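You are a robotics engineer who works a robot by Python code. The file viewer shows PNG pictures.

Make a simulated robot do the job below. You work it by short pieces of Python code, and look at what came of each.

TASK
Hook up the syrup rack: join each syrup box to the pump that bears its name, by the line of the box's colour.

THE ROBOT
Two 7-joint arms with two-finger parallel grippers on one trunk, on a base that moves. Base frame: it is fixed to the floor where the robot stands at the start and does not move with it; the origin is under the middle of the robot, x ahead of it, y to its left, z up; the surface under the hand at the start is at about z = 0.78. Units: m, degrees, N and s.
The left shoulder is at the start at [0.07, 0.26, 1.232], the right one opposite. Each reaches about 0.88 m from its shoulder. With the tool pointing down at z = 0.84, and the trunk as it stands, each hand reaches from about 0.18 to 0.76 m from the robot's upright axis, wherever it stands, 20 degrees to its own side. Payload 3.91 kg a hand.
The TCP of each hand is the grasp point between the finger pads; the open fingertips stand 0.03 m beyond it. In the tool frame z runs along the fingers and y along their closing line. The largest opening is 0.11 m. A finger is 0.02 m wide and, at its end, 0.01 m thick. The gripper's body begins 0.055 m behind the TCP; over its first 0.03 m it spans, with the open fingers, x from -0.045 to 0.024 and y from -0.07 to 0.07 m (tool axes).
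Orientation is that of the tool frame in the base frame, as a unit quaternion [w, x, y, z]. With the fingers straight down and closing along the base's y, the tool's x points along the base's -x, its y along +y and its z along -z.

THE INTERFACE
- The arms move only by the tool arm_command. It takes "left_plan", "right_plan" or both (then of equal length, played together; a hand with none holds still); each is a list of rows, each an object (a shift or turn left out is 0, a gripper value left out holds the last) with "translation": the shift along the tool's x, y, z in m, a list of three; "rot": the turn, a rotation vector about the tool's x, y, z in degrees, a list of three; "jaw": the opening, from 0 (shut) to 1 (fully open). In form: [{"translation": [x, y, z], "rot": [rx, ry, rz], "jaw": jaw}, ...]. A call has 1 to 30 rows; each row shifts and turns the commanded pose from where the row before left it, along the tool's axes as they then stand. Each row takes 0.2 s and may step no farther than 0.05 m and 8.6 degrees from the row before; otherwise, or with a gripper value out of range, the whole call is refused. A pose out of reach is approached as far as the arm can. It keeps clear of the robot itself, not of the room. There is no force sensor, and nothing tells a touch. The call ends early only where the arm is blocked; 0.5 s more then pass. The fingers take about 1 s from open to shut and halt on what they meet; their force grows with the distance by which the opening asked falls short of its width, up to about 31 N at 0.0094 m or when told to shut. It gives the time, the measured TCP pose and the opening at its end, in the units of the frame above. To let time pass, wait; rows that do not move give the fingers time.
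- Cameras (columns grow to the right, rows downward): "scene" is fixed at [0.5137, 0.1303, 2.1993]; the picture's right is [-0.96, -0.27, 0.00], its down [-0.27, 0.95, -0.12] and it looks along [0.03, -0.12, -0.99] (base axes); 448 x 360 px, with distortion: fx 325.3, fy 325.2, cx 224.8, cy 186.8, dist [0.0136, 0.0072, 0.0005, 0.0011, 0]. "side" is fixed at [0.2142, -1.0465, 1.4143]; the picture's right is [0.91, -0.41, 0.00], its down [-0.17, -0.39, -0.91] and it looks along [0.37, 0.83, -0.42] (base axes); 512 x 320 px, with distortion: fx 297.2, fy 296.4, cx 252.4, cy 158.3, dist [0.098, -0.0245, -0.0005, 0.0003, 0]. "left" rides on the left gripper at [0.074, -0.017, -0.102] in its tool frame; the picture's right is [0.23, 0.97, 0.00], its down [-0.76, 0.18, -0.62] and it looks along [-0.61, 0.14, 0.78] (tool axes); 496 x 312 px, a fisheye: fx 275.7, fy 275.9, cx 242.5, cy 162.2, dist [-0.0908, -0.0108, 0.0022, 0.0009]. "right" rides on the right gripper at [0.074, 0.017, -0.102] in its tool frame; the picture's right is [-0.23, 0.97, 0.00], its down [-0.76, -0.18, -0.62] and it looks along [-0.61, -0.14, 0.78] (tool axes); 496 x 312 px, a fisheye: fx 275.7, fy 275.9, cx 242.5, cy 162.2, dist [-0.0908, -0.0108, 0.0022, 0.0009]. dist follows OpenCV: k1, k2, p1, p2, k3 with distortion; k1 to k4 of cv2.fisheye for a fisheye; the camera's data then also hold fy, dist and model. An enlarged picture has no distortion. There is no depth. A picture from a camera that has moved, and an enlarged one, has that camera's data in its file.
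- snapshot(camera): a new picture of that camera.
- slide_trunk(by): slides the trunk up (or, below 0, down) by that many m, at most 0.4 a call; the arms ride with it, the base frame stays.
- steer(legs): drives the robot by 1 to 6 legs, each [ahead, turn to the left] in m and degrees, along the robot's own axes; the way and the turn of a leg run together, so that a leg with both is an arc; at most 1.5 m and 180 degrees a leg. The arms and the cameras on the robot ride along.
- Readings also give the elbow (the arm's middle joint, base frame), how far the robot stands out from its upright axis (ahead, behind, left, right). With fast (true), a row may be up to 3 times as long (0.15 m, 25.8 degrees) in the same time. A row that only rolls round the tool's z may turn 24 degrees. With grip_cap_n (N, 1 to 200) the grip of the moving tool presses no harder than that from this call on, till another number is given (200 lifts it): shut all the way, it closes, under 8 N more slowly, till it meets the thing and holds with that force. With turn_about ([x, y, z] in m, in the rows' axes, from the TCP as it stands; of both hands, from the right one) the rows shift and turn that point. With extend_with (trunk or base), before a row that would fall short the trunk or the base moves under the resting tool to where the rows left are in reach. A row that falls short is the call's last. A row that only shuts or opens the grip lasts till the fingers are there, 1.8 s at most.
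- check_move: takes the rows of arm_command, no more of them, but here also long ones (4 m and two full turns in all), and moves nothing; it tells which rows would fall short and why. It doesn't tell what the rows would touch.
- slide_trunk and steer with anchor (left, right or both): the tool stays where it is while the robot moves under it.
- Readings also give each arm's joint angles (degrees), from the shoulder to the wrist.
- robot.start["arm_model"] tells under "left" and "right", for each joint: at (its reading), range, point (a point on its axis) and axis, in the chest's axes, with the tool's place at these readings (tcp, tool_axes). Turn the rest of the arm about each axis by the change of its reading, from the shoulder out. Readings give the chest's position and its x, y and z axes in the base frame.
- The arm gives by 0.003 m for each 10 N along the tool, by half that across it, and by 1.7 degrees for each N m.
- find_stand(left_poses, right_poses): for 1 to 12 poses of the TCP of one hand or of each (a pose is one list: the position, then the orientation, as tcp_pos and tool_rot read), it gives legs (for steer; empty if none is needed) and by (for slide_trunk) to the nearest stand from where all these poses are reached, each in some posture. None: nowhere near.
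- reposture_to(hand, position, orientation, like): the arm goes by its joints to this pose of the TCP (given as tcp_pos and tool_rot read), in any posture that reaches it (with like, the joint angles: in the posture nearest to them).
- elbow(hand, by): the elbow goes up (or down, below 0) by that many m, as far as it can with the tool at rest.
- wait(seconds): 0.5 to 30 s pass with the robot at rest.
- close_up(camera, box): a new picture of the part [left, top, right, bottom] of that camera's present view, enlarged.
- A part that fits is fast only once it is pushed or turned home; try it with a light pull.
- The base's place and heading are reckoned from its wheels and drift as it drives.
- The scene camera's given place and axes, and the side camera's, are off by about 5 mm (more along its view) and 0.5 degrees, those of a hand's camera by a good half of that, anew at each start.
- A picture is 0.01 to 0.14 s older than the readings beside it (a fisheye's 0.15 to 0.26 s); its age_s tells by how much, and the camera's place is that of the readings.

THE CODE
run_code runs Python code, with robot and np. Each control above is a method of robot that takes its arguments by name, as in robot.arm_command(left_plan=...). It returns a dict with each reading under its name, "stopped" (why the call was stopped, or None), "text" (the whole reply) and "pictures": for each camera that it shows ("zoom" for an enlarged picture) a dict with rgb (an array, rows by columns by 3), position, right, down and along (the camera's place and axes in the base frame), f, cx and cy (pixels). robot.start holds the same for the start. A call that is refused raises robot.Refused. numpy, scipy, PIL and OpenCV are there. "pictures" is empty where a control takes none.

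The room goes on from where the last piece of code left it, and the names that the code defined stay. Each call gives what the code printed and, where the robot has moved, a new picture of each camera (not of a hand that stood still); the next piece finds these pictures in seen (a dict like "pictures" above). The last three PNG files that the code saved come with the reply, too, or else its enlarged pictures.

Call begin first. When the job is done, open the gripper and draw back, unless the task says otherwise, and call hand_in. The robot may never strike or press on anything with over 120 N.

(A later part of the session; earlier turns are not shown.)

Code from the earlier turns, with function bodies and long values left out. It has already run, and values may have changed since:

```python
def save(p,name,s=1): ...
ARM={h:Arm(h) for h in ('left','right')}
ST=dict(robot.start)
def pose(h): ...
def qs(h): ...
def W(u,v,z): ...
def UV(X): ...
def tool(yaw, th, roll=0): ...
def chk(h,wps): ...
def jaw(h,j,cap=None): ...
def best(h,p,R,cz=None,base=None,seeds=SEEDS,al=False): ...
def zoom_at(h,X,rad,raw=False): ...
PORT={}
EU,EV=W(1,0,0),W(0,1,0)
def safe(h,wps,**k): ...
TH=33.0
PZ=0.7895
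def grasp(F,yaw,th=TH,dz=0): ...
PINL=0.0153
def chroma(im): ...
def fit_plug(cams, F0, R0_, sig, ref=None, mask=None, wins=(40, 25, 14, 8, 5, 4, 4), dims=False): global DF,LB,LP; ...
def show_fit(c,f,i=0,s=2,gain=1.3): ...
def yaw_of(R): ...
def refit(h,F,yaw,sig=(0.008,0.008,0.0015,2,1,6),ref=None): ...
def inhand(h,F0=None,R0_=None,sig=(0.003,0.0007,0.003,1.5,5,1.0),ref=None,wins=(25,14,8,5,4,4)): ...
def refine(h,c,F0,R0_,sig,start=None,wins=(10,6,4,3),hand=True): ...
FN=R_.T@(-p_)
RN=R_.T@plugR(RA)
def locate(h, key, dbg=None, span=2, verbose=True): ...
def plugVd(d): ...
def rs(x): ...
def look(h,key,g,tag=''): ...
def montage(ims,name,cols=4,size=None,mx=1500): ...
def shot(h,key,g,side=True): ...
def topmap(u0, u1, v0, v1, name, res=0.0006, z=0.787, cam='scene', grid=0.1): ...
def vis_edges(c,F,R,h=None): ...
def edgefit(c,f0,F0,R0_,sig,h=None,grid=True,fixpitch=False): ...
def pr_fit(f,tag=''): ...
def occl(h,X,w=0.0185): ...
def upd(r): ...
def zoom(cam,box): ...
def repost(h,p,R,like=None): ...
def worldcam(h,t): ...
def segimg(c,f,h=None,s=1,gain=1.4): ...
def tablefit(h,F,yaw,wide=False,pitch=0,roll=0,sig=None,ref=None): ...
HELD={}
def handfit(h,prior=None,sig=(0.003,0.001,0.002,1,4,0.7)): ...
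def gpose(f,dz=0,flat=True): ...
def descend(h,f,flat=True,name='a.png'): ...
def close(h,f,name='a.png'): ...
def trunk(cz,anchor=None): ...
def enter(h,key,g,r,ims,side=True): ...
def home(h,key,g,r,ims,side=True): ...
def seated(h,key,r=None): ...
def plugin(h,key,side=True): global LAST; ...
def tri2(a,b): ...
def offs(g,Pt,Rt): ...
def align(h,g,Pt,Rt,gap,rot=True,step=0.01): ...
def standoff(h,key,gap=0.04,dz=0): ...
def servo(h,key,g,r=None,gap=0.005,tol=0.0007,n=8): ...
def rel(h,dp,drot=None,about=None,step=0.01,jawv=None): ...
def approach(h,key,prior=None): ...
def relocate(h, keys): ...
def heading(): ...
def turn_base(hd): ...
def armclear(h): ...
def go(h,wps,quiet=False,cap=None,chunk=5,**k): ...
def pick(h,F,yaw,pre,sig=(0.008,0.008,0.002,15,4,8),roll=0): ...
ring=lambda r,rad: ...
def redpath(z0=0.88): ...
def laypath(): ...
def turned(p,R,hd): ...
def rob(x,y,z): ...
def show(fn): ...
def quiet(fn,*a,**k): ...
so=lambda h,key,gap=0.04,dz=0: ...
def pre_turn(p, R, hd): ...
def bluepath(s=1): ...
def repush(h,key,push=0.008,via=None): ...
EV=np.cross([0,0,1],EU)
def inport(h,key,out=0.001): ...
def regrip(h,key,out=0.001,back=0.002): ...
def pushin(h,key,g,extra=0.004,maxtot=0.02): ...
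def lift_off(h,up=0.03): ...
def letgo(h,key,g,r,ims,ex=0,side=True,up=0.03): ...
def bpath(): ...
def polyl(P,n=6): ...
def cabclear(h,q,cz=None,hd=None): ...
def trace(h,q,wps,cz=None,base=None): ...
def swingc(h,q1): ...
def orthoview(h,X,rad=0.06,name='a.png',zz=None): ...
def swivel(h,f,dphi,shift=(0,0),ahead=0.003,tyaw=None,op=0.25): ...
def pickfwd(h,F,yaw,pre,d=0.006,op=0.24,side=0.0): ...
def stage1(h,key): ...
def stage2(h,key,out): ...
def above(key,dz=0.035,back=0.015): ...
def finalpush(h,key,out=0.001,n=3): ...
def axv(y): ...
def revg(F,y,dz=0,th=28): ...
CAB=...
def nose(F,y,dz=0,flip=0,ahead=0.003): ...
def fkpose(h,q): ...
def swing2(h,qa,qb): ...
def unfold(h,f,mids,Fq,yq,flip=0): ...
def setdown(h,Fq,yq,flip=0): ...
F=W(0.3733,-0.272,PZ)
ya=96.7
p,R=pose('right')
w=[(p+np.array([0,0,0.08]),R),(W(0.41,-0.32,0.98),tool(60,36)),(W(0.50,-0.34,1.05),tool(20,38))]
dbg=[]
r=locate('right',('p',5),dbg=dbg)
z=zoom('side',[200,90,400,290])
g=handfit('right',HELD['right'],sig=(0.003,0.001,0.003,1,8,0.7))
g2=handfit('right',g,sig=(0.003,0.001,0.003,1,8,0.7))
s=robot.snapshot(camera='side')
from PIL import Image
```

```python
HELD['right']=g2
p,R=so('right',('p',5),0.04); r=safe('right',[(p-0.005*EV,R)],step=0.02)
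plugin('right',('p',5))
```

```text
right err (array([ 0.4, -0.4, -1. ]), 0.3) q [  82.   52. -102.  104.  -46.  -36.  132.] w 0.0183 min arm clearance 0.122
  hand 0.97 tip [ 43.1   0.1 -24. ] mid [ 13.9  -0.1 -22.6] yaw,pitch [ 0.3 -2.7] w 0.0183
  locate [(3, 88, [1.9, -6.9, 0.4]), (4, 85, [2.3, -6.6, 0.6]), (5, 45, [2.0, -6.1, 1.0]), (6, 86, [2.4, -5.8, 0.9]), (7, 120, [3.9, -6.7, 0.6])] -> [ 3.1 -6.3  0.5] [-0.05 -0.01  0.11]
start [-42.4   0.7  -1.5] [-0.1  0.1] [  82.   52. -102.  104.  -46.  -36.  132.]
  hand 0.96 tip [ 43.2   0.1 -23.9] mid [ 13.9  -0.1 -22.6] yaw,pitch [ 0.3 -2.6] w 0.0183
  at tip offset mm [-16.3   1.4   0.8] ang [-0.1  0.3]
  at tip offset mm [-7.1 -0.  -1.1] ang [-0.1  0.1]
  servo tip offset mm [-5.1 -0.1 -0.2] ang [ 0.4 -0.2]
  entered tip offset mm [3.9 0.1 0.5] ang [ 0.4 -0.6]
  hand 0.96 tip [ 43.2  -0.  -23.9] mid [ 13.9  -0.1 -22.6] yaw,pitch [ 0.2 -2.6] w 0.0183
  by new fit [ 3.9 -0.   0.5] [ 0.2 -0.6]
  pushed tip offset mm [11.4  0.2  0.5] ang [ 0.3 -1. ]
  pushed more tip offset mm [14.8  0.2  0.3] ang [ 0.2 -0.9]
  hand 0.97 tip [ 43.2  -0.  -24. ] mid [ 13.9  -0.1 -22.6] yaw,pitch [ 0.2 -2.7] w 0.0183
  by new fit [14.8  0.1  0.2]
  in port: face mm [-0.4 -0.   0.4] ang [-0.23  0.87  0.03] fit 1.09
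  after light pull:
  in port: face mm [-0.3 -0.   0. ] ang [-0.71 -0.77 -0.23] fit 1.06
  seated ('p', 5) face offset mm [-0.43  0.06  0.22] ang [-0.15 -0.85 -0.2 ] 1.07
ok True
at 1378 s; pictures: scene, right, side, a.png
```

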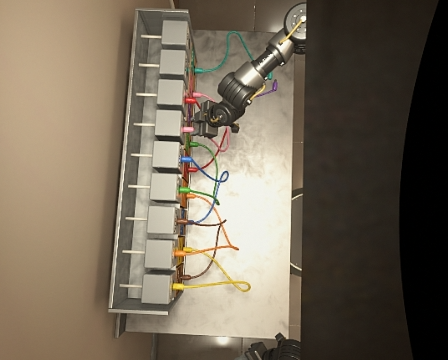

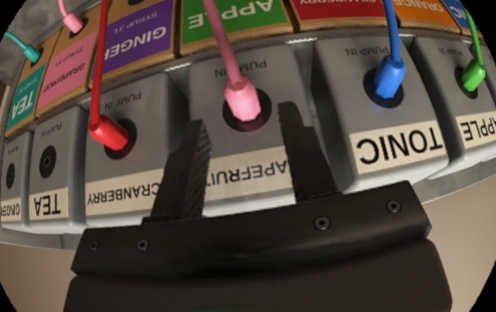

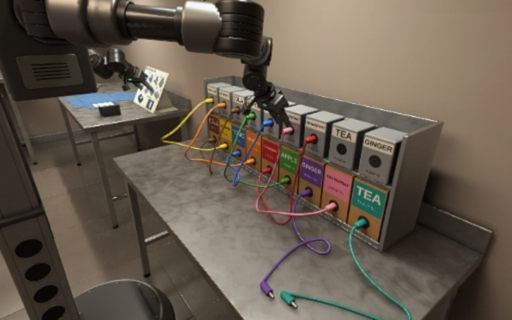

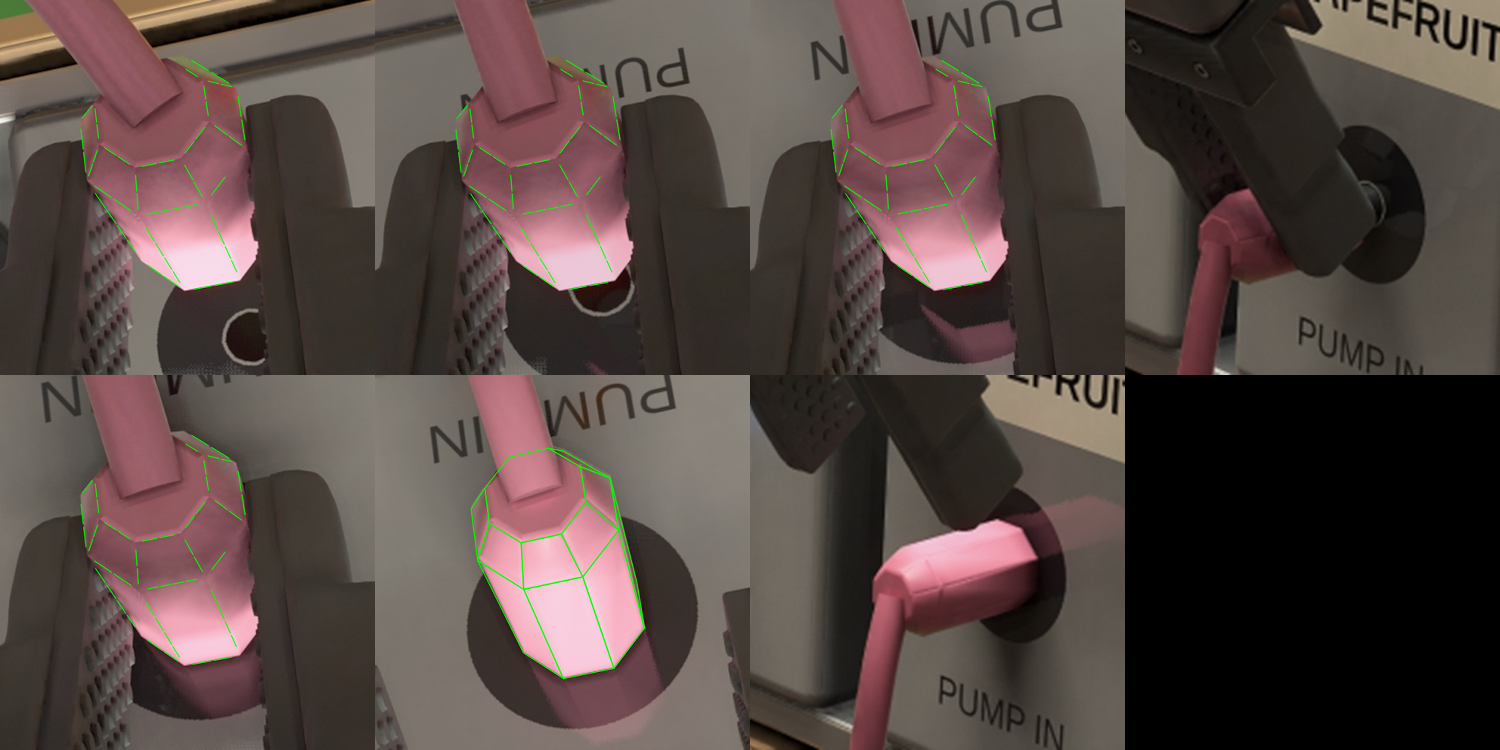

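```python
p,R=pose('right')
r=safe('right',[(p-0.04*EU+[0,0,0.02], tool(0,40))],step=0.02)
topmap(0.25,0.72,-0.92,-0.35,'a.png',0.0006)
```

```text
right err (array([ 2.6, -0. , -0.4]), 0.31) q [  86.   56. -100.  111.  -52.  -38.  136.] w 0.0414 min arm clearance 0.146
at 1379 s; pictures: scene, right, side, a.png
```

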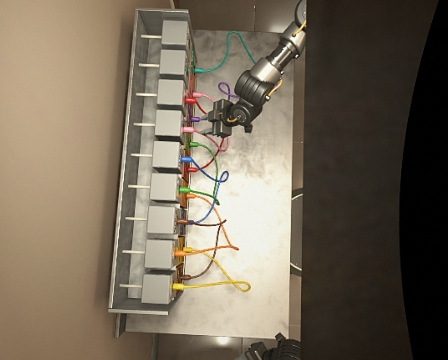

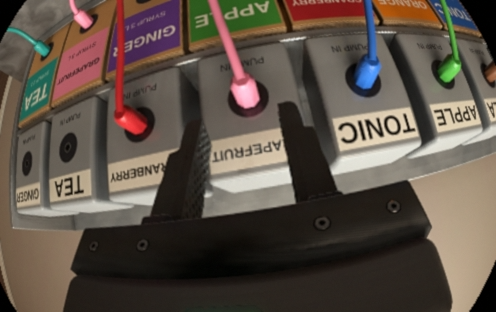

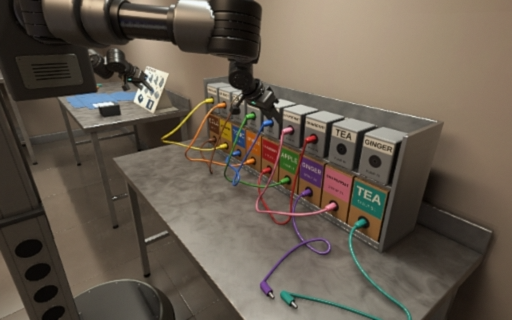

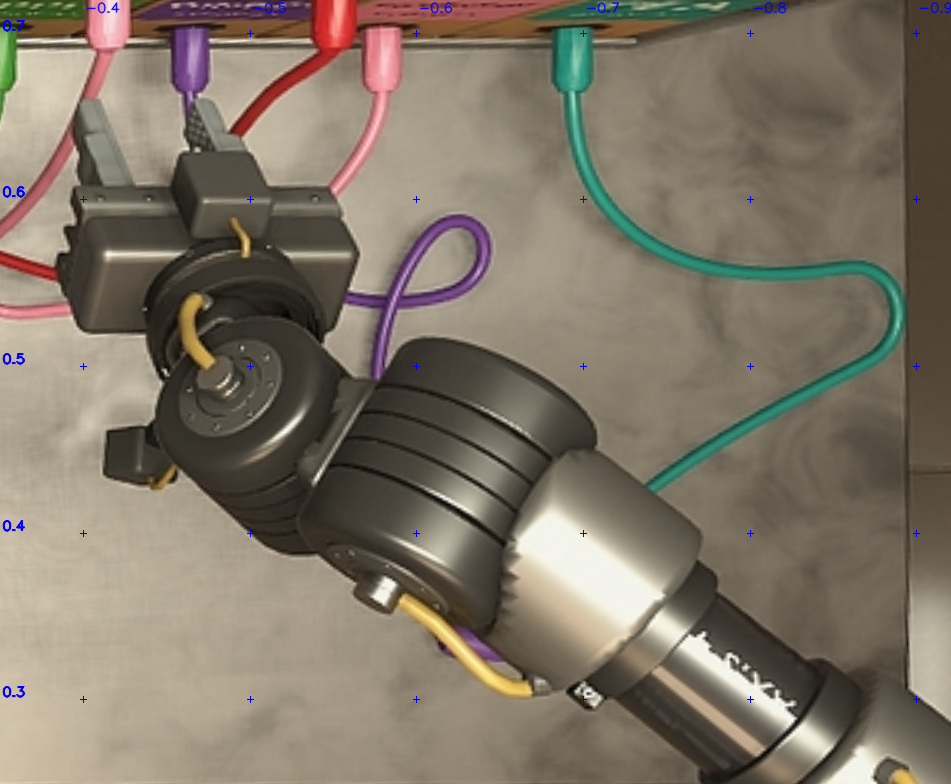

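```python
z=zoom_at('side',W(0.45,-0.62,0.8),0.2); save(z,'a.png',2)
print(heading(), ST['chest position'], qs('right'), TH)
Ft=W(0.359,-0.714,PZ); Fp=W(0.34,-0.675,PZ)
for fl in (0,180):
    print('teal nose',fl,best('right',*nose(Ft,-90,0,fl),al=True))
print('purple pick',best('right',*grasp(Fp,-99),al=True))
print('teal pick',best('right',*grasp(Ft,-90),al=True))
```

```text
14.42979211814336 [ 0.0021 -0.006   1.4133] [  86.5   55.7 -100.2  111.2  -51.5  -37.9  135.5] 33.0
teal nose 0 [(35, array([ 20.,  30.,  54.,  37.,   0., -73.,  32.])), (11, array([  50.,   55., -135.,   36.,  -12.,   32., -161.])), (8, array([ 41.,  50., -97.,  17., -41.,  29., 164.]))]
teal nose 180 [(31, array([  18.,   34.,   49.,   33.,  -21.,  -70., -126.])), (27, array([  44.,   54., -112.,   29.,  -30.,   29.,   -0.])), (9, array([ 36.,  35.,  71.,  16.,  42., -52., 163.]))]
purple pick [(42, array([ -5.,  33.,   2.,  71.,  -3., -73., 102.])), (25, array([  52.,   53., -117.,   66.,  -46.,  -29., -147.])), (24, array([ 46.,   1., 107.,  69.,  30., -14., -44.]))]
teal pick [(52, array([ -3.,  38.,   1.,  65., -11., -63., 101.])), (29, array([ 41.,   6.,  99.,  63.,  30., -20., -44.])), (15, array([  54.,   54., -126.,   62.,  -35.,  -25., -157.]))]
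at 1379 s; pictures: a.png
```

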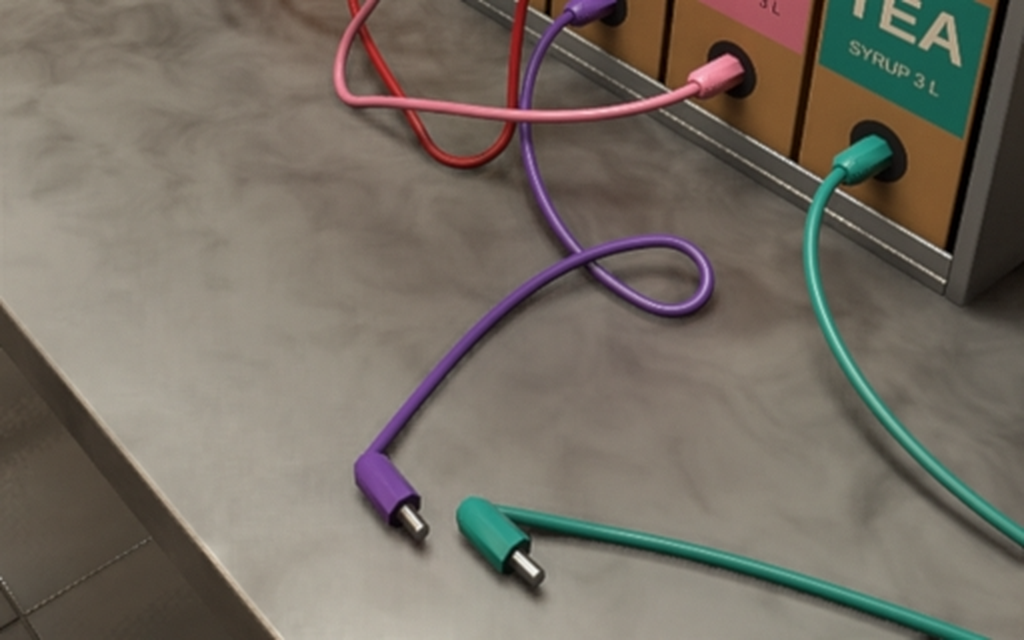

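```python
h='right'
HELD['right']=dict(F=FN.copy(),R=RN.copy())
pS,RS=so(h,('p',8),0.055); pH,RH=so(h,('p',8),-0.016)
print('p8',best(h,pS,RS,al=True)); print('p8 home',best(h,pH,RH,al=True))
print(ARM[h].get('range') if isinstance(ARM[h],dict) else None)
print([j['range'] for j in robot.start['arm_model']['right']['joints']] if 'joints' in robot.start['arm_model']['right'] else robot.start['arm_model']['right'].keys())
path=[grasp(Fp,-99),grasp(Fp,-99,dz=0.06),grasp(W(0.40,-0.68,PZ),-60,dz=0.16),grasp(W(0.5,-0.68,PZ),-20,dz=0.24),(pS-0.04*EU,RS),(pS,RS),(pH,RH)]
for m,q in best(h,*path[0],al=True):
    print(m,q); trace(h,q,path)
print(CAB if not hasattr(CAB,'shape') else CAB.shape)
```

```text
p8 [(45, array([ 74.,  71., -93.,  64., -39.,   5.,  87.])), (27, array([ 43.,  23.,  62.,  64., -38., -88., -25.])), (27, array([ 48.,  19.,  52.,  65.,  33., -88., -87.])), (6, array([ 99.,  35., 140.,  61.,  49.,  -1., 166.]))]
p8 home [(40, array([ 49.,  28.,  46.,  45., -23., -75., -29.])), (37, array([  79.,   56., -102.,   39.,  -38.,   17.,   86.]))]
None
dict_keys(['at', 'range', 'point', 'axis', 'slides', 'tcp', 'tool_axes'])
42 [ -5.  33.   2.  71.  -3. -73. 102.]
  1 [ 0.34 -0.65  0.87] 32 [ -8.  33.  11.  84.  -7. -83.  99.] 0.28 lines 0.168
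  2 [ 0.39 -0.66  0.97] 32 [ -4.  21.  42. 100. -31. -78.  55.] 0.28 lines 0.186
  3 [ 0.47 -0.67  1.05] 22 [ 32.  11.  69.  94. -15. -93. -36.] 0.245 lines 0.206
  4 [ 0.55 -0.67  1.08] 20 [ 42.  17.  57.  76.  18. -95. -75.] 0.171 lines 0.171
  5 [ 0.59 -0.67  1.08] 20 [ 48.  19.  53.  65.  32. -89. -86.] 0.131 lines 0.158
  6 [ 0.66 -0.67  1.08] 20 [ 54.  23.  50.  47.  11. -77. -64.] 0.062 lines 0.153
25 [  52.   53. -117.   66.  -46.  -29. -147.]
  1 [ 0.34 -0.65  0.87] 25 [  58.   61. -114.   79.  -55.  -34. -145.] 0.24 lines 0.168
  2 [ 0.39 -0.66  0.97] -1 [  80.   70. -135.   95.  -40.  -40. -171.] 0 lines 0.186
24 [ 46.   1. 107.  69.  30. -14. -44.]
  1 [ 0.34 -0.65  0.87] 23 [ 54.  -0. 110.  83.  32. -18. -57.] 0.238 lines 0.168
  2 [ 0.39 -0.66  0.97] 22 [  67.    4.  111.  100.   41.  -44. -113.] 0.222 lines 0.186
  3 [ 0.47 -0.67  1.05] 5 [  73.   17.   97.   85.   79.  -48. -167.] 0.222 lines 0.206
  4 [ 0.55 -0.67  1.08] 1 [  72.   22.   85.   59.   83.  -53. -165.] 0.171 lines 0.171
  5 [ 0.59 -0.67  1.08] 1 [  65.   21.   68.   51.   72.  -66. -138.] 0.131 lines 0.158
  6 [ 0.66 -0.67  1.08] 1 [ 58.  23.  53.  43.  29. -73. -83.] 0.062 lines 0.153
(156, 3)
at 1379 s; pictures: none, as the robot has not moved
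```

```python
print(robot.start['arm_model']['right']['range'])
pA=(W(0.40,-0.50,1.10),tool(0,33))
print(chk(h,[pA]))
trace(h,qs(h),[pose(h),pA])
pB=grasp(Fp,-99,dz=0.16)
print(best(h,*pB,al=True))
```

```text
[[-66.0, 170.0], [-23.0, 147.0], [-147.0, 147.0], [2.0, 144.0], [-84.0, 84.0], [-115.0, 115.0], [-172.0, 172.0]]
every row is in reach
  1 [ 0.4 -0.5  1.1] 15 [ 23.  96. -53. 129. -31. -29. 111.] 0.146 lines 0.069
[(24, array([ 71.,   1., 114., 100.,  34., -19., -77.])), (16, array([ -9.,  32.,  20., 101.,   1., -99.,  82.])), (15, array([  77.,   69., -121.,   95.,  -69.,  -34., -138.]))]
at 1379 s; pictures: scene, side
```

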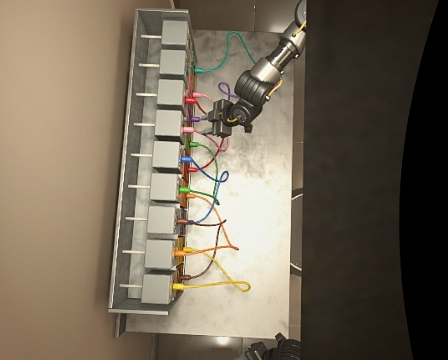

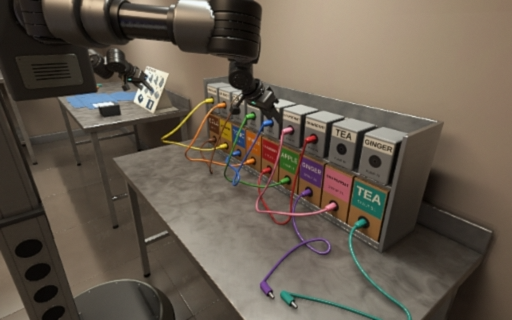

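```python
pB=grasp(Fp,-99,dz=0.10)
wp=[pA,(W(0.37,-0.58,1.0),tool(-45,33)),pB,grasp(Fp,-99)]
trace(h,qs(h),[pose(h)]+wp)
print(chk(h,wp))
print(best(h,*pB,al=True))
```

```text
1 [ 0.4 -0.5  1.1] 15 [ 23.  96. -53. 129. -31. -29. 111.] 0.146 lines 0.069
  2 [ 0.37 -0.58  1.  ] 15 [ -7.  82. -28. 116. -43. -52. 147.] 0.146 lines 0.195
  3 [ 0.34 -0.65  0.91] 4 [ -7.  33.  22.  89. -41. -89. 121.] 0.146 lines 0.2
  4 [ 0.34 -0.65  0.81] 4 [ -5.  34.   2.  71.  -4. -73. 102.] 0.146 lines 0.168
every row is in reach
[(26, array([ -9.,  32.,  13.,  92.,   9., -89.,  82.])), (23, array([  64.,   65., -115.,   86.,  -61.,  -35., -142.])), (23, array([ 61.,  -0., 113.,  90.,  33., -19., -66.]))]
at 1379 s; pictures: scene, side
```

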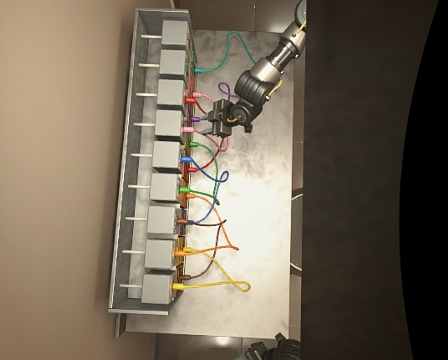

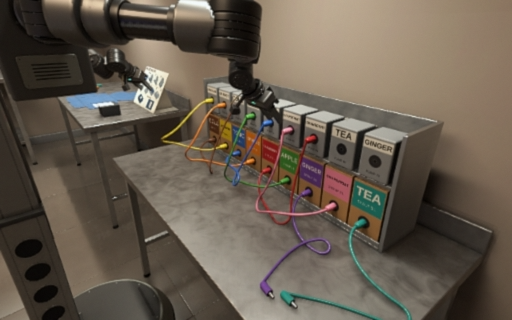

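```python
jaw(h,0.24,cap=200)
ok=safe(h,wp[:3],step=0.03,ang=6)
print(qs(h).round())
Image.fromarray(orthoview(h,W(0.35,-0.68,PZ),0.06)).resize((1000,1000)).save('a.png')
```

```text
right err (array([-2.3, -1.8, -1.2]), 0.16) q [  0.  45.   8.  81. -80. -79. 170.] w 0.0264 min arm clearance 0.200
[  0.  45.   8.  81. -80. -79. 170.]
at 1390 s; pictures: scene, right, side, a.png
```

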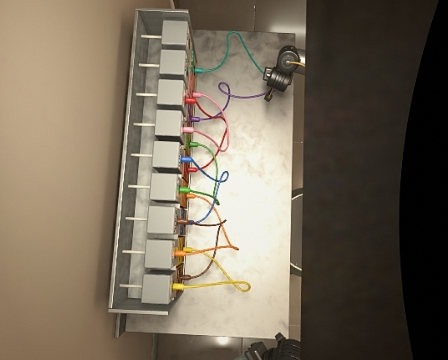

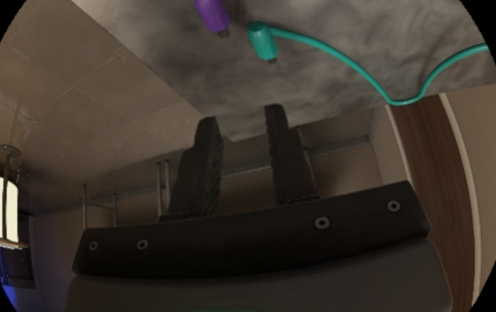

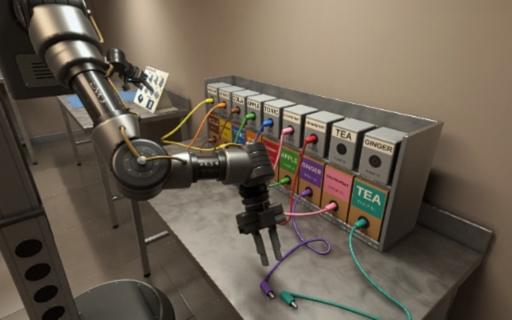

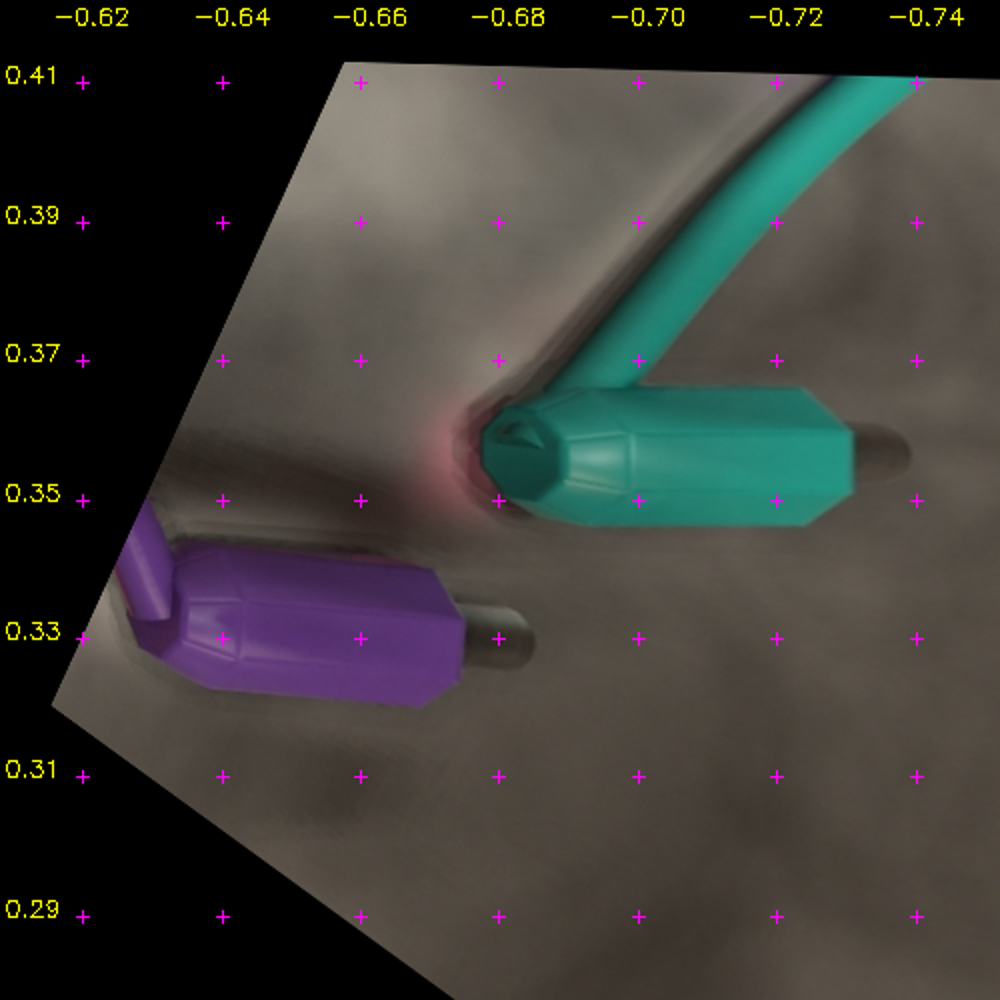

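```python
Fp=W(0.330,-0.669,PZ); yp=-95
pB=grasp(Fp,yp,dz=0.10)
al=best(h,*pB,al=True); print(al)
q1=[q for m,q in al if abs(q[2])<40][0]
print(swingc(h,q1))
for t in np.linspace(0,1,6): print(UV(fkpose(h,qs(h)+(q1-qs(h))*t)[0]))
```

```text
[(28, array([-12.,  31.,  12.,  95.,  15., -87.,  74.])), (25, array([  62.,   67., -114.,   90.,  -59.,  -39., -144.])), (22, array([ 61.,  -1., 115.,  94.,  30., -24., -69.]))]
[0.238 0.088 0.177]
[ 0.3434 -0.6492  0.9093]
[ 0.3648 -0.6407  0.9024]
[ 0.3759 -0.6373  0.902 ]
[ 0.3751 -0.6375  0.9054]
[ 0.3623 -0.6389  0.9097]
[ 0.3383 -0.6389  0.9129]
at 1390 s; pictures: none, as the robot has not moved
```

```python
repost(h,*pB,like=q1)
out=pickfwd(h,Fp,yp,[],d=0.0,op=0.28)
print(qs(h).round())
```

```text
repost None (array([ 0.2, -0.8,  0.6]), 0.2) [-12.  31.  14.  95.  12. -87.  77.]
right err (array([-0.5, -0.6, -1.4]), 0.27) q [-10.  29.  10.  84.  16. -78.  74.] w 0.0301 min arm clearance 0.146
  table 101 122 0.89 [ 0.3345 -0.6609  0.7833] yaw -95.8 pitch -1.2 roll -1.0
  table 95 153 0.92 [ 0.3354 -0.663   0.787 ] yaw -94.7 pitch 0.5 roll -0.0
  plug off nominal mm [  2.2   1.5 -22.3]
  table 104 126 0.87 [ 0.3343 -0.6664  0.7902] yaw -94.7 pitch 1.1 roll 1.5
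  plug off nominal mm [ 2.8 -0.9  0.7]
[ -6.  27.   6.  74.  17. -71.  76.]
at 1396 s; pictures: scene, right, side, a.png
```

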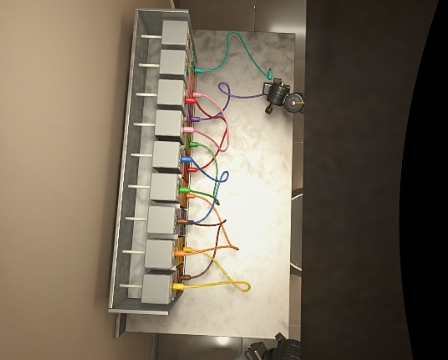

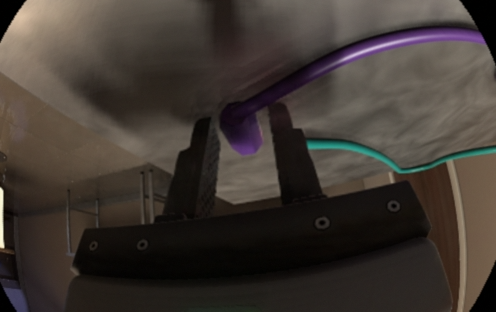

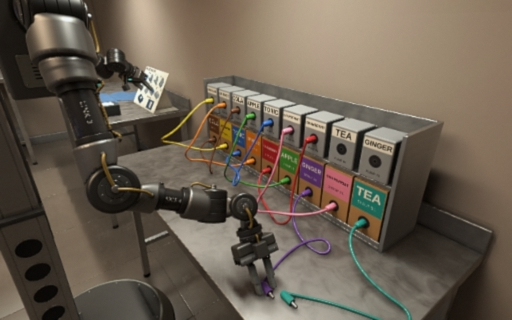

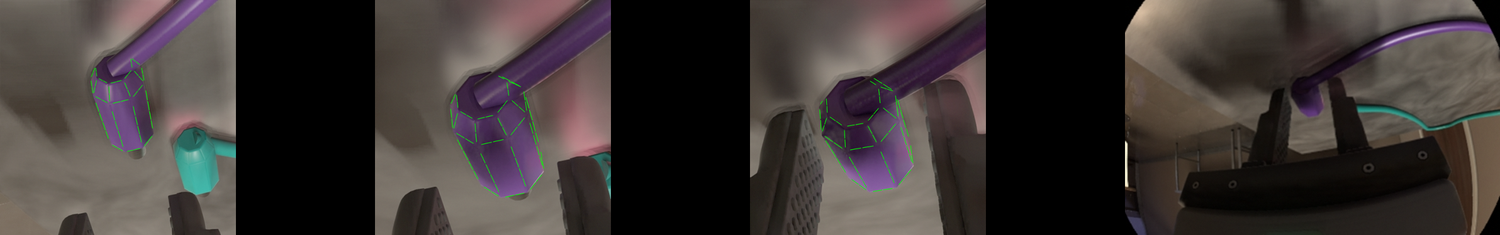

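```python
f,o=out
go(h,[grasp(np.array([*f['F'][:2],PZ]),f['yaw'])],step=0.004)
f=tablefit(h,f['F'],f['yaw'],roll=f['roll'])
p,R=pose(h); f['Ft']=R.T@(f['F']-p); f['Rt']=R.T@f['R']; f['ims']=[f['im']]
print((RN.T@(f['Ft']-FN)*1000).round(1))
g=close(h,f)
pS,RS=so(h,('p',8),0.055); pH,RH=so(h,('p',8),-0.016)
path=[pose(h),grasp(Fp,yp,dz=0.06),grasp(W(0.39,-0.67,PZ),-60,dz=0.16),grasp(W(0.49,-0.675,PZ),-20,dz=0.24),(pS-0.04*EU,RS),(pS,RS),(pH,RH)]
trace(h,qs(h),path); print(chk(h,path[1:]))
```

```text
right err (array([-0.4, -0.7, -0.4]), 0.35) q [ -7.  27.   7.  74.  17. -70.  76.] w 0.0301 min arm clearance 0.101
  table 102 126 0.91 [ 0.3337 -0.6667  0.7904] yaw -95.0 pitch 0.1 roll -2.4
[-0.4 -0.4  1.3]
  hand 0.82 tip [ 42.2  -0.6 -20.1] mid [ 12.9  -0.4 -20.2] yaw,pitch [-0.4  0.2] w 0.018
  1 [ 0.33 -0.64  0.87] 34 [-12.  34.  12.  87. -13. -81. 103.] 0.297 lines 0.181
  2 [ 0.38 -0.65  0.97] 34 [ -6.  20.  43. 103. -33. -79.  58.] 0.297 lines 0.203
  3 [ 0.46 -0.67  1.05] 21 [ 32.   9.  71.  96. -18. -94. -35.] 0.255 lines 0.207
  4 [ 0.55 -0.67  1.08] 20 [ 42.  18.  56.  75.  23. -95. -79.] 0.169 lines 0.169
  5 [ 0.59 -0.67  1.08] 20 [ 49.  19.  52.  64.  37. -87. -90.] 0.129 lines 0.157
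  6 [ 0.67 -0.67  1.08] 20 [ 54.  24.  50.  46.   8. -76. -61.] 0.059 lines 0.152
every row is in reach
at 1397 s; pictures: scene, right, side, a.png
```

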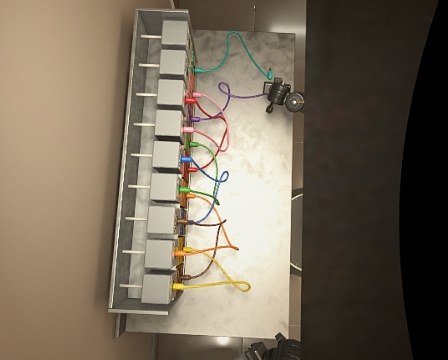

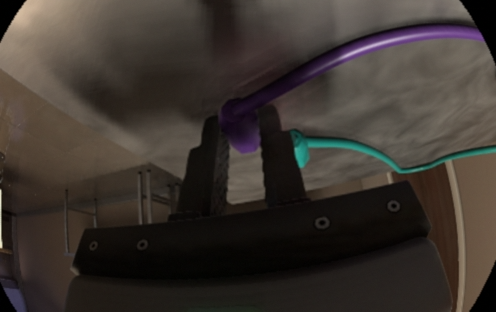

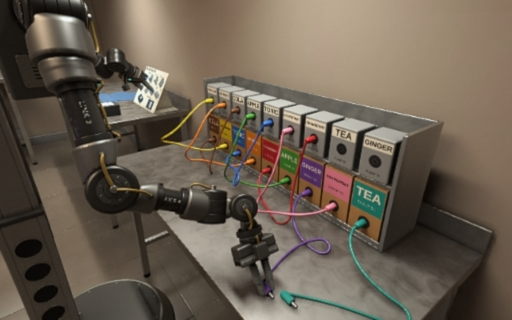

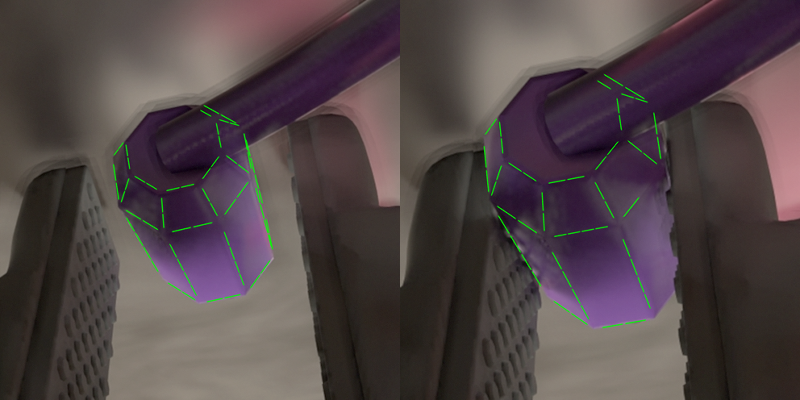

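```python
wp=[grasp(Fp,yp,dz=0.06),grasp(W(0.37,-0.665,PZ),-80,dz=0.15),grasp(W(0.43,-0.67,PZ),-45,dz=0.21),grasp(W(0.51,-0.675,PZ),-15,dz=0.25),(pS-0.04*EU,RS)]
trace(h,qs(h),[pose(h)]+wp)
ok=safe(h,wp,step=0.02,ang=5)
g=handfit(h,HELD[h],sig=(0.003,0.001,0.003,1,8,0.7))
montage([g['im']],'a.png',size=496)
print(chk(h,[(pS,RS),(pH,RH)]))
```

```text
1 [ 0.33 -0.64  0.87] 34 [-12.  34.  12.  87. -13. -81. 103.] 0.297 lines 0.181
  2 [ 0.37 -0.64  0.96] 27 [-10.  28.  24. 102.  -5. -88.  69.] 0.294 lines 0.203
  3 [ 0.41 -0.65  1.02] 27 [ 13.   9.  59. 105. -23. -87.   8.] 0.291 lines 0.221
  4 [ 0.48 -0.67  1.06] 20 [ 33.  12.  63.  92.   8. -95. -57.] 0.238 lines 0.199
  5 [ 0.55 -0.67  1.08] 19 [ 42.  18.  55.  75.  26. -95. -81.] 0.169 lines 0.169
right err (array([-3.2,  1.6,  0.1]), 0.31) q [ 42.  18.  71.  74. -40. -95. -31.] w 0.018 min arm clearance 0.173
  hand 0.87 tip [ 41.   -0.7 -19.7] mid [ 11.8  -0.2 -19.7] yaw,pitch [-1. -0.] w 0.018
every row is in reach
at 1405 s; pictures: scene, right, side, a.png
```

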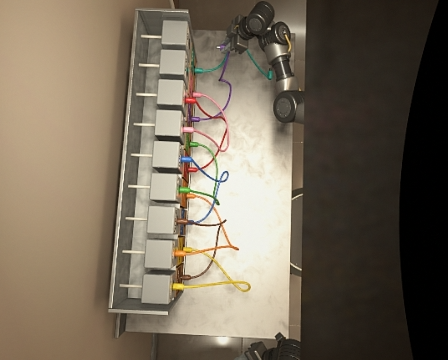

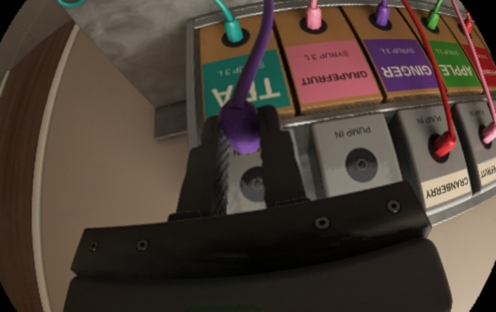

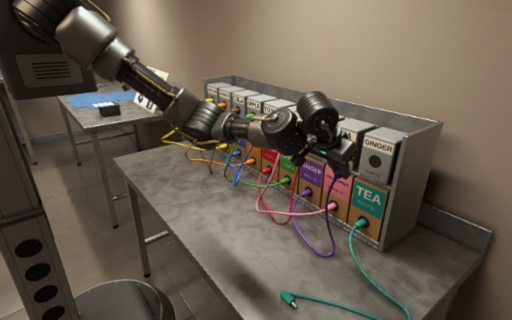

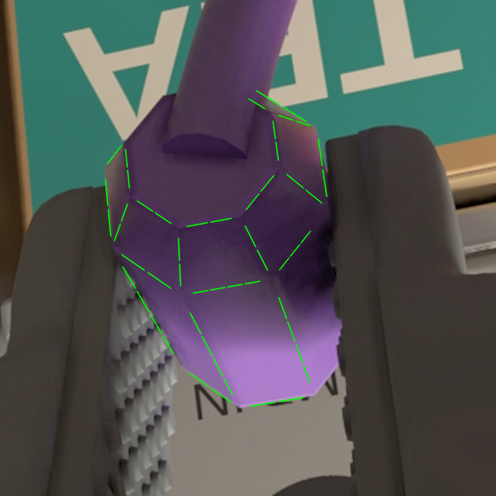

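```python
gs=[g]
for i in range(3):
    gs.append(handfit(h,gs[-1],sig=(0.003,0.001,0.003,1,8,0.7)))
gb=max(gs,key=lambda t:t['rms']); HELD[h]=gb
p,R=standoff(h,('p',8),0.04)
safe(h,[(p-0.005*EV,R)],step=0.02)
dbg=[]; r=locate(h,('p',8),dbg); o,a=offs(gb,*r); print((o*1000).round(1),a.round(1))
g=handfit(h,gb)
montage([gb['im'],g['im']]+dbg,'a.png',size=375)
```

```text
hand 0.87 tip [ 41.   -0.8 -19.7] mid [ 11.7  -0.2 -19.6] yaw,pitch [-1.1 -0. ] w 0.018
  hand 0.87 tip [ 41.   -0.8 -19.7] mid [ 11.7  -0.2 -19.6] yaw,pitch [-1.  -0.1] w 0.018
  hand 0.87 tip [ 41.   -0.7 -19.7] mid [ 11.8  -0.2 -19.7] yaw,pitch [-1. -0.] w 0.018
tool tilt 33.0, clearance at home: fingers 1.0 body 18.0 mm
right err (array([ 2.2, -1.2,  0.7]), 0.12) q [ 44.  25.  57.  59. -33. -84. -27.] w 0.018 min arm clearance 0.113
  locate [(6, 87, [2.8, -7.6, -0.2]), (7, 120, [3.3, -7.1, -0.3]), (8, 47, [4.7, -6.8, -0.6])] -> [ 3.5 -7.  -0.3] [-0.02 -0.    0.01]
[-41.3   0.8   1.1] [-1.   0.1]
  hand 0.91 tip [ 40.8  -0.6 -19.5] mid [ 11.5  -0.1 -19.5] yaw,pitch [-0.9 -0.1] w 0.018
at 1407 s; pictures: scene, right, side, a.png
```

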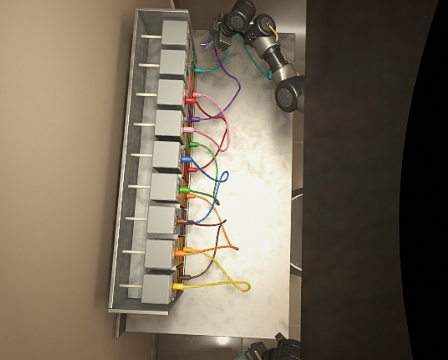

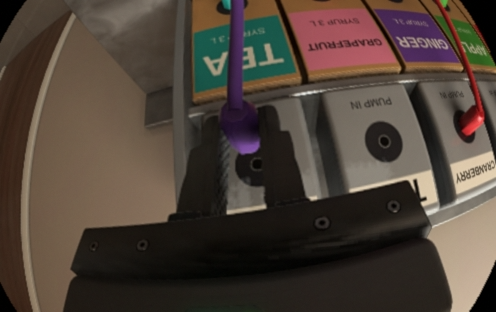

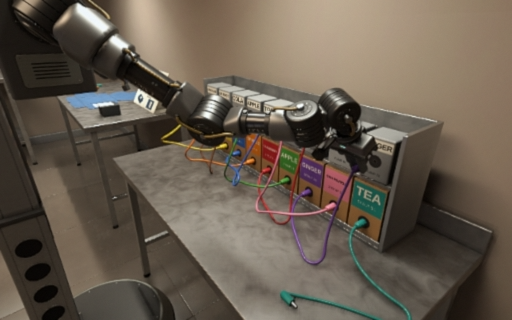

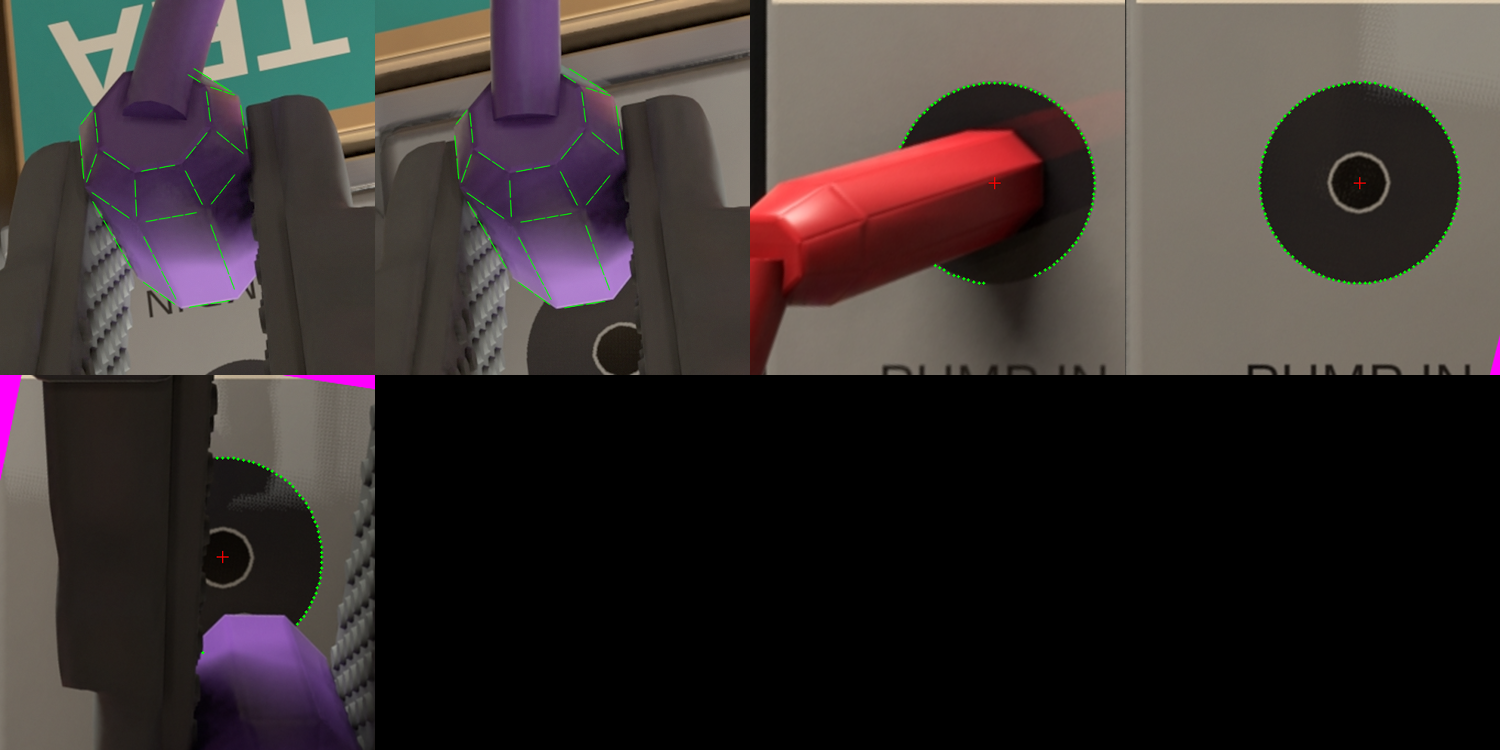

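```python
HELD[h]=g
print(PINL, FN, (RN.T@(FN+PINL*RN[:,0])*1000).round(1))
```

```text
0.0153 [-0.0123 -0.      0.0336] [ 43.9   0.  -21.4]
at 1407 s; pictures: none, as the robot has not moved
```

```python
gap=stage1(h,('p',8)); print(gap)
```

```text
hand 0.91 tip [ 40.9  -0.6 -19.5] mid [ 11.6  -0.2 -19.5] yaw,pitch [-0.9 -0. ] w 0.018
  locate [(6, 87, [2.8, -7.7, -0.2]), (7, 120, [3.3, -7.1, -0.3]), (8, 47, [4.7, -6.8, -0.6])] -> [ 3.5 -7.  -0.3] [-0.02 -0.    0.01]
start [-41.4   0.9   1.2] [-0.9  0.1] [ 44.  25.  57.  59. -33. -84. -27.]
  hand 0.93 tip [ 41.2  -0.6 -19.6] mid [ 12.   -0.2 -19.7] yaw,pitch [-0.8  0.1] w 0.018
  at tip offset mm [-15.7  -0.4  -0.6] ang [-0.2  0.2]
  at tip offset mm [-6.5 -0.1  0.5] ang [-0.2  0.2]
  fingers meet face at depth 16.7
  entered tip offset mm [4.  0.3 0.3] ang [-0.3  0.3]
  hand 0.9 tip [ 41.   -0.6 -19.5] mid [ 11.7  -0.2 -19.6] yaw,pitch [-0.8  0.1] w 0.018
  by new fit [3.9 0.3 0.4] [-0.3  0.3]
  hand 0.91 tip [ 41.1  -0.6 -19.6] mid [ 11.8  -0.2 -19.6] yaw,pitch [-0.8  0. ] w 0.018
  part tip offset mm [7.1 0.3 0.1] ang [-0.2 -0. ]
  hand 0.92 tip [ 41.1  -0.6 -19.6] mid [ 11.8  -0.2 -19.6] yaw,pitch [-0.8  0.1] w 0.018
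  part tip offset mm [ 9.5  0.4 -0.1] ang [-0.3 -0.2]
  hand 0.92 tip [ 41.1  -0.5 -19.6] mid [ 11.8  -0.2 -19.6] yaw,pitch [-0.7  0.1] w 0.018
  part tip offset mm [11.6  0.3  0.1] ang [-0.  -0.4]
  hand 0.93 tip [ 41.1  -0.6 -19.7] mid [ 11.8  -0.2 -19.7] yaw,pitch [-0.7 -0. ] w 0.018
  part tip offset mm [16.   0.2 -0.1] ang [-0.1 -0.4]
  in port: face mm [-0.   0.1  0.2] ang [ 0.39  0.14 -0.03] fit 1.02
1.2975430984120804e-06
at 1415 s; pictures: scene, right, side, a.png
```

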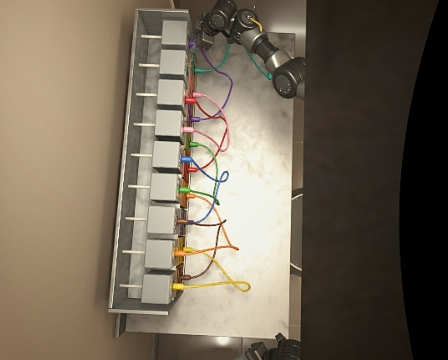

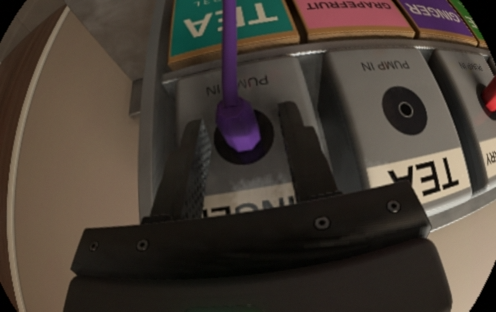

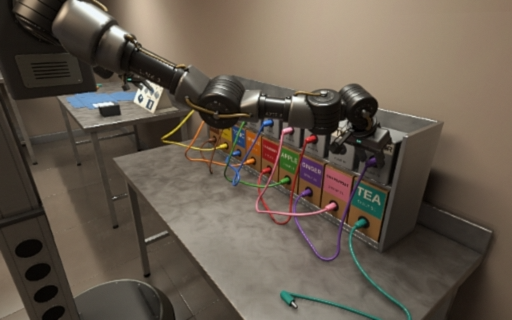

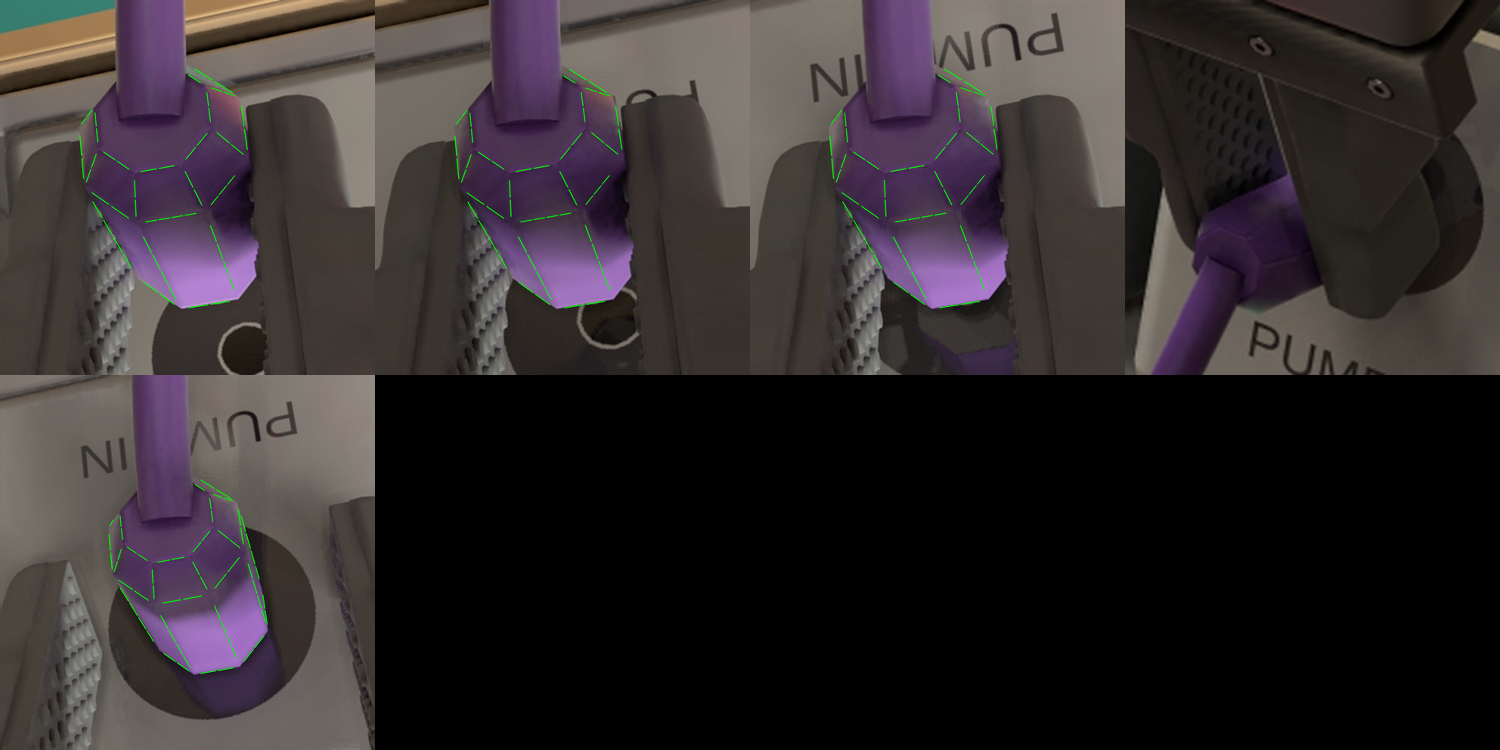

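```python
key=('p',8); Pt,Rt=locate(h,key,verbose=False); ax=Rt[:,0]
rel(h,-ax*0.003,step=0.003)
jaw(h,0.0,cap=3); print(ST['right_gripper_width']); rel(h,-ax*0.008,step=0.0025); jaw(h,0.38,cap=200)
lift_off(h); o=inport(h,key)[3]
ims=[seated(h,key)[0],zoom_at('side',PORT[key]-0.015*EU,0.025)['rgb'][:,96:416]]
montage(ims,'a.png',size=450)
```

```text
0.019
  in port: face mm [-0.2  0.1 -0.2] ang [-1.52 -0.09 -0.72] fit 1.04
  seated ('p', 8) face offset mm [-0.83  0.14  0.09] ang [-1.18 -0.4  -0.62] 1.04
at 1421 s; pictures: scene, right, side, a.png
```

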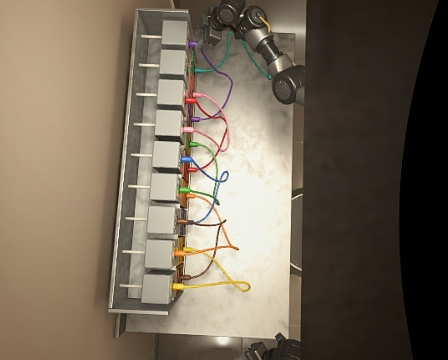

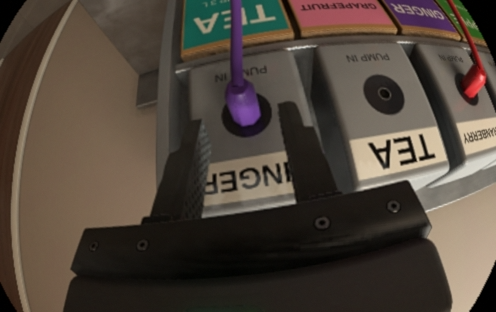

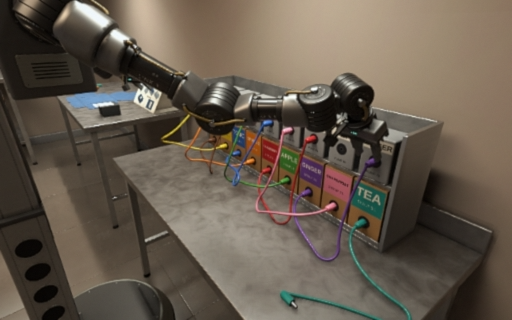

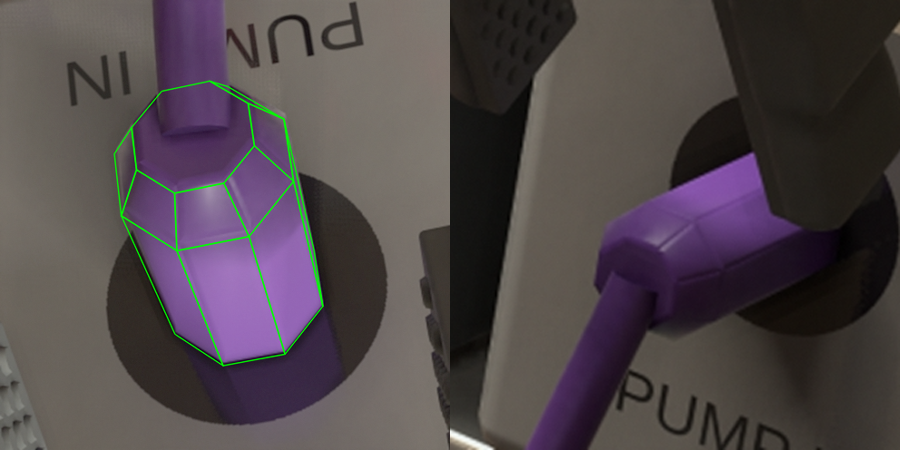

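```python
o=finalpush(h,key)
p,R=pose(h)
safe(h,[(p-0.05*EU+[0,0,0.02], tool(0,35))],step=0.02)
topmap(0.25,0.72,-0.92,-0.35,'a.png',0.0006)
```

```text
in port: face mm [-0.3  0.1 -0.2] ang [-1.69  0.02 -0.75] fit 1.04
  to go mm [ 0.8 -0.7 32.7] deg [0.2 0.2 0.9]
  in port: face mm [-0.8  0.1  0. ] ang [-2.13  0.25 -0.83] fit 1.03
  to go mm [ 0.2 -0.7 17.3] deg [ 0.3 -0.6 -0. ]
  in port: face mm [-0.6  0.2  0.1] ang [-1.44 -0.86 -0.43] fit 1.04
  to go mm [ 0.1  0.6 -2.4] deg [ 0.1 -0.4 -0.4]
  hand 0.95 tip [ 46.3  -0.7 -20.5] mid [ 17.   -0.6 -21.1] yaw,pitch [-0.2  1.3] w 0.0186
  gripped tip offset mm [15.5  0.2  0. ] ang [-0.4  0.9]
  pushed tip offset mm [15.7  0.1 -0.1] ang [-0.3 -0. ]
  final:
  in port: face mm [-0.1  0.1  0.1] ang [-2.09  1.18 -0.6 ] fit 1.03
right err (array([-0.5, -2.9,  1. ]), 0.23) q [ 48.  23.  63.  67. -38. -93. -26.] w 0.0422 min arm clearance 0.143
at 1431 s; pictures: scene, right, side, a.png
```

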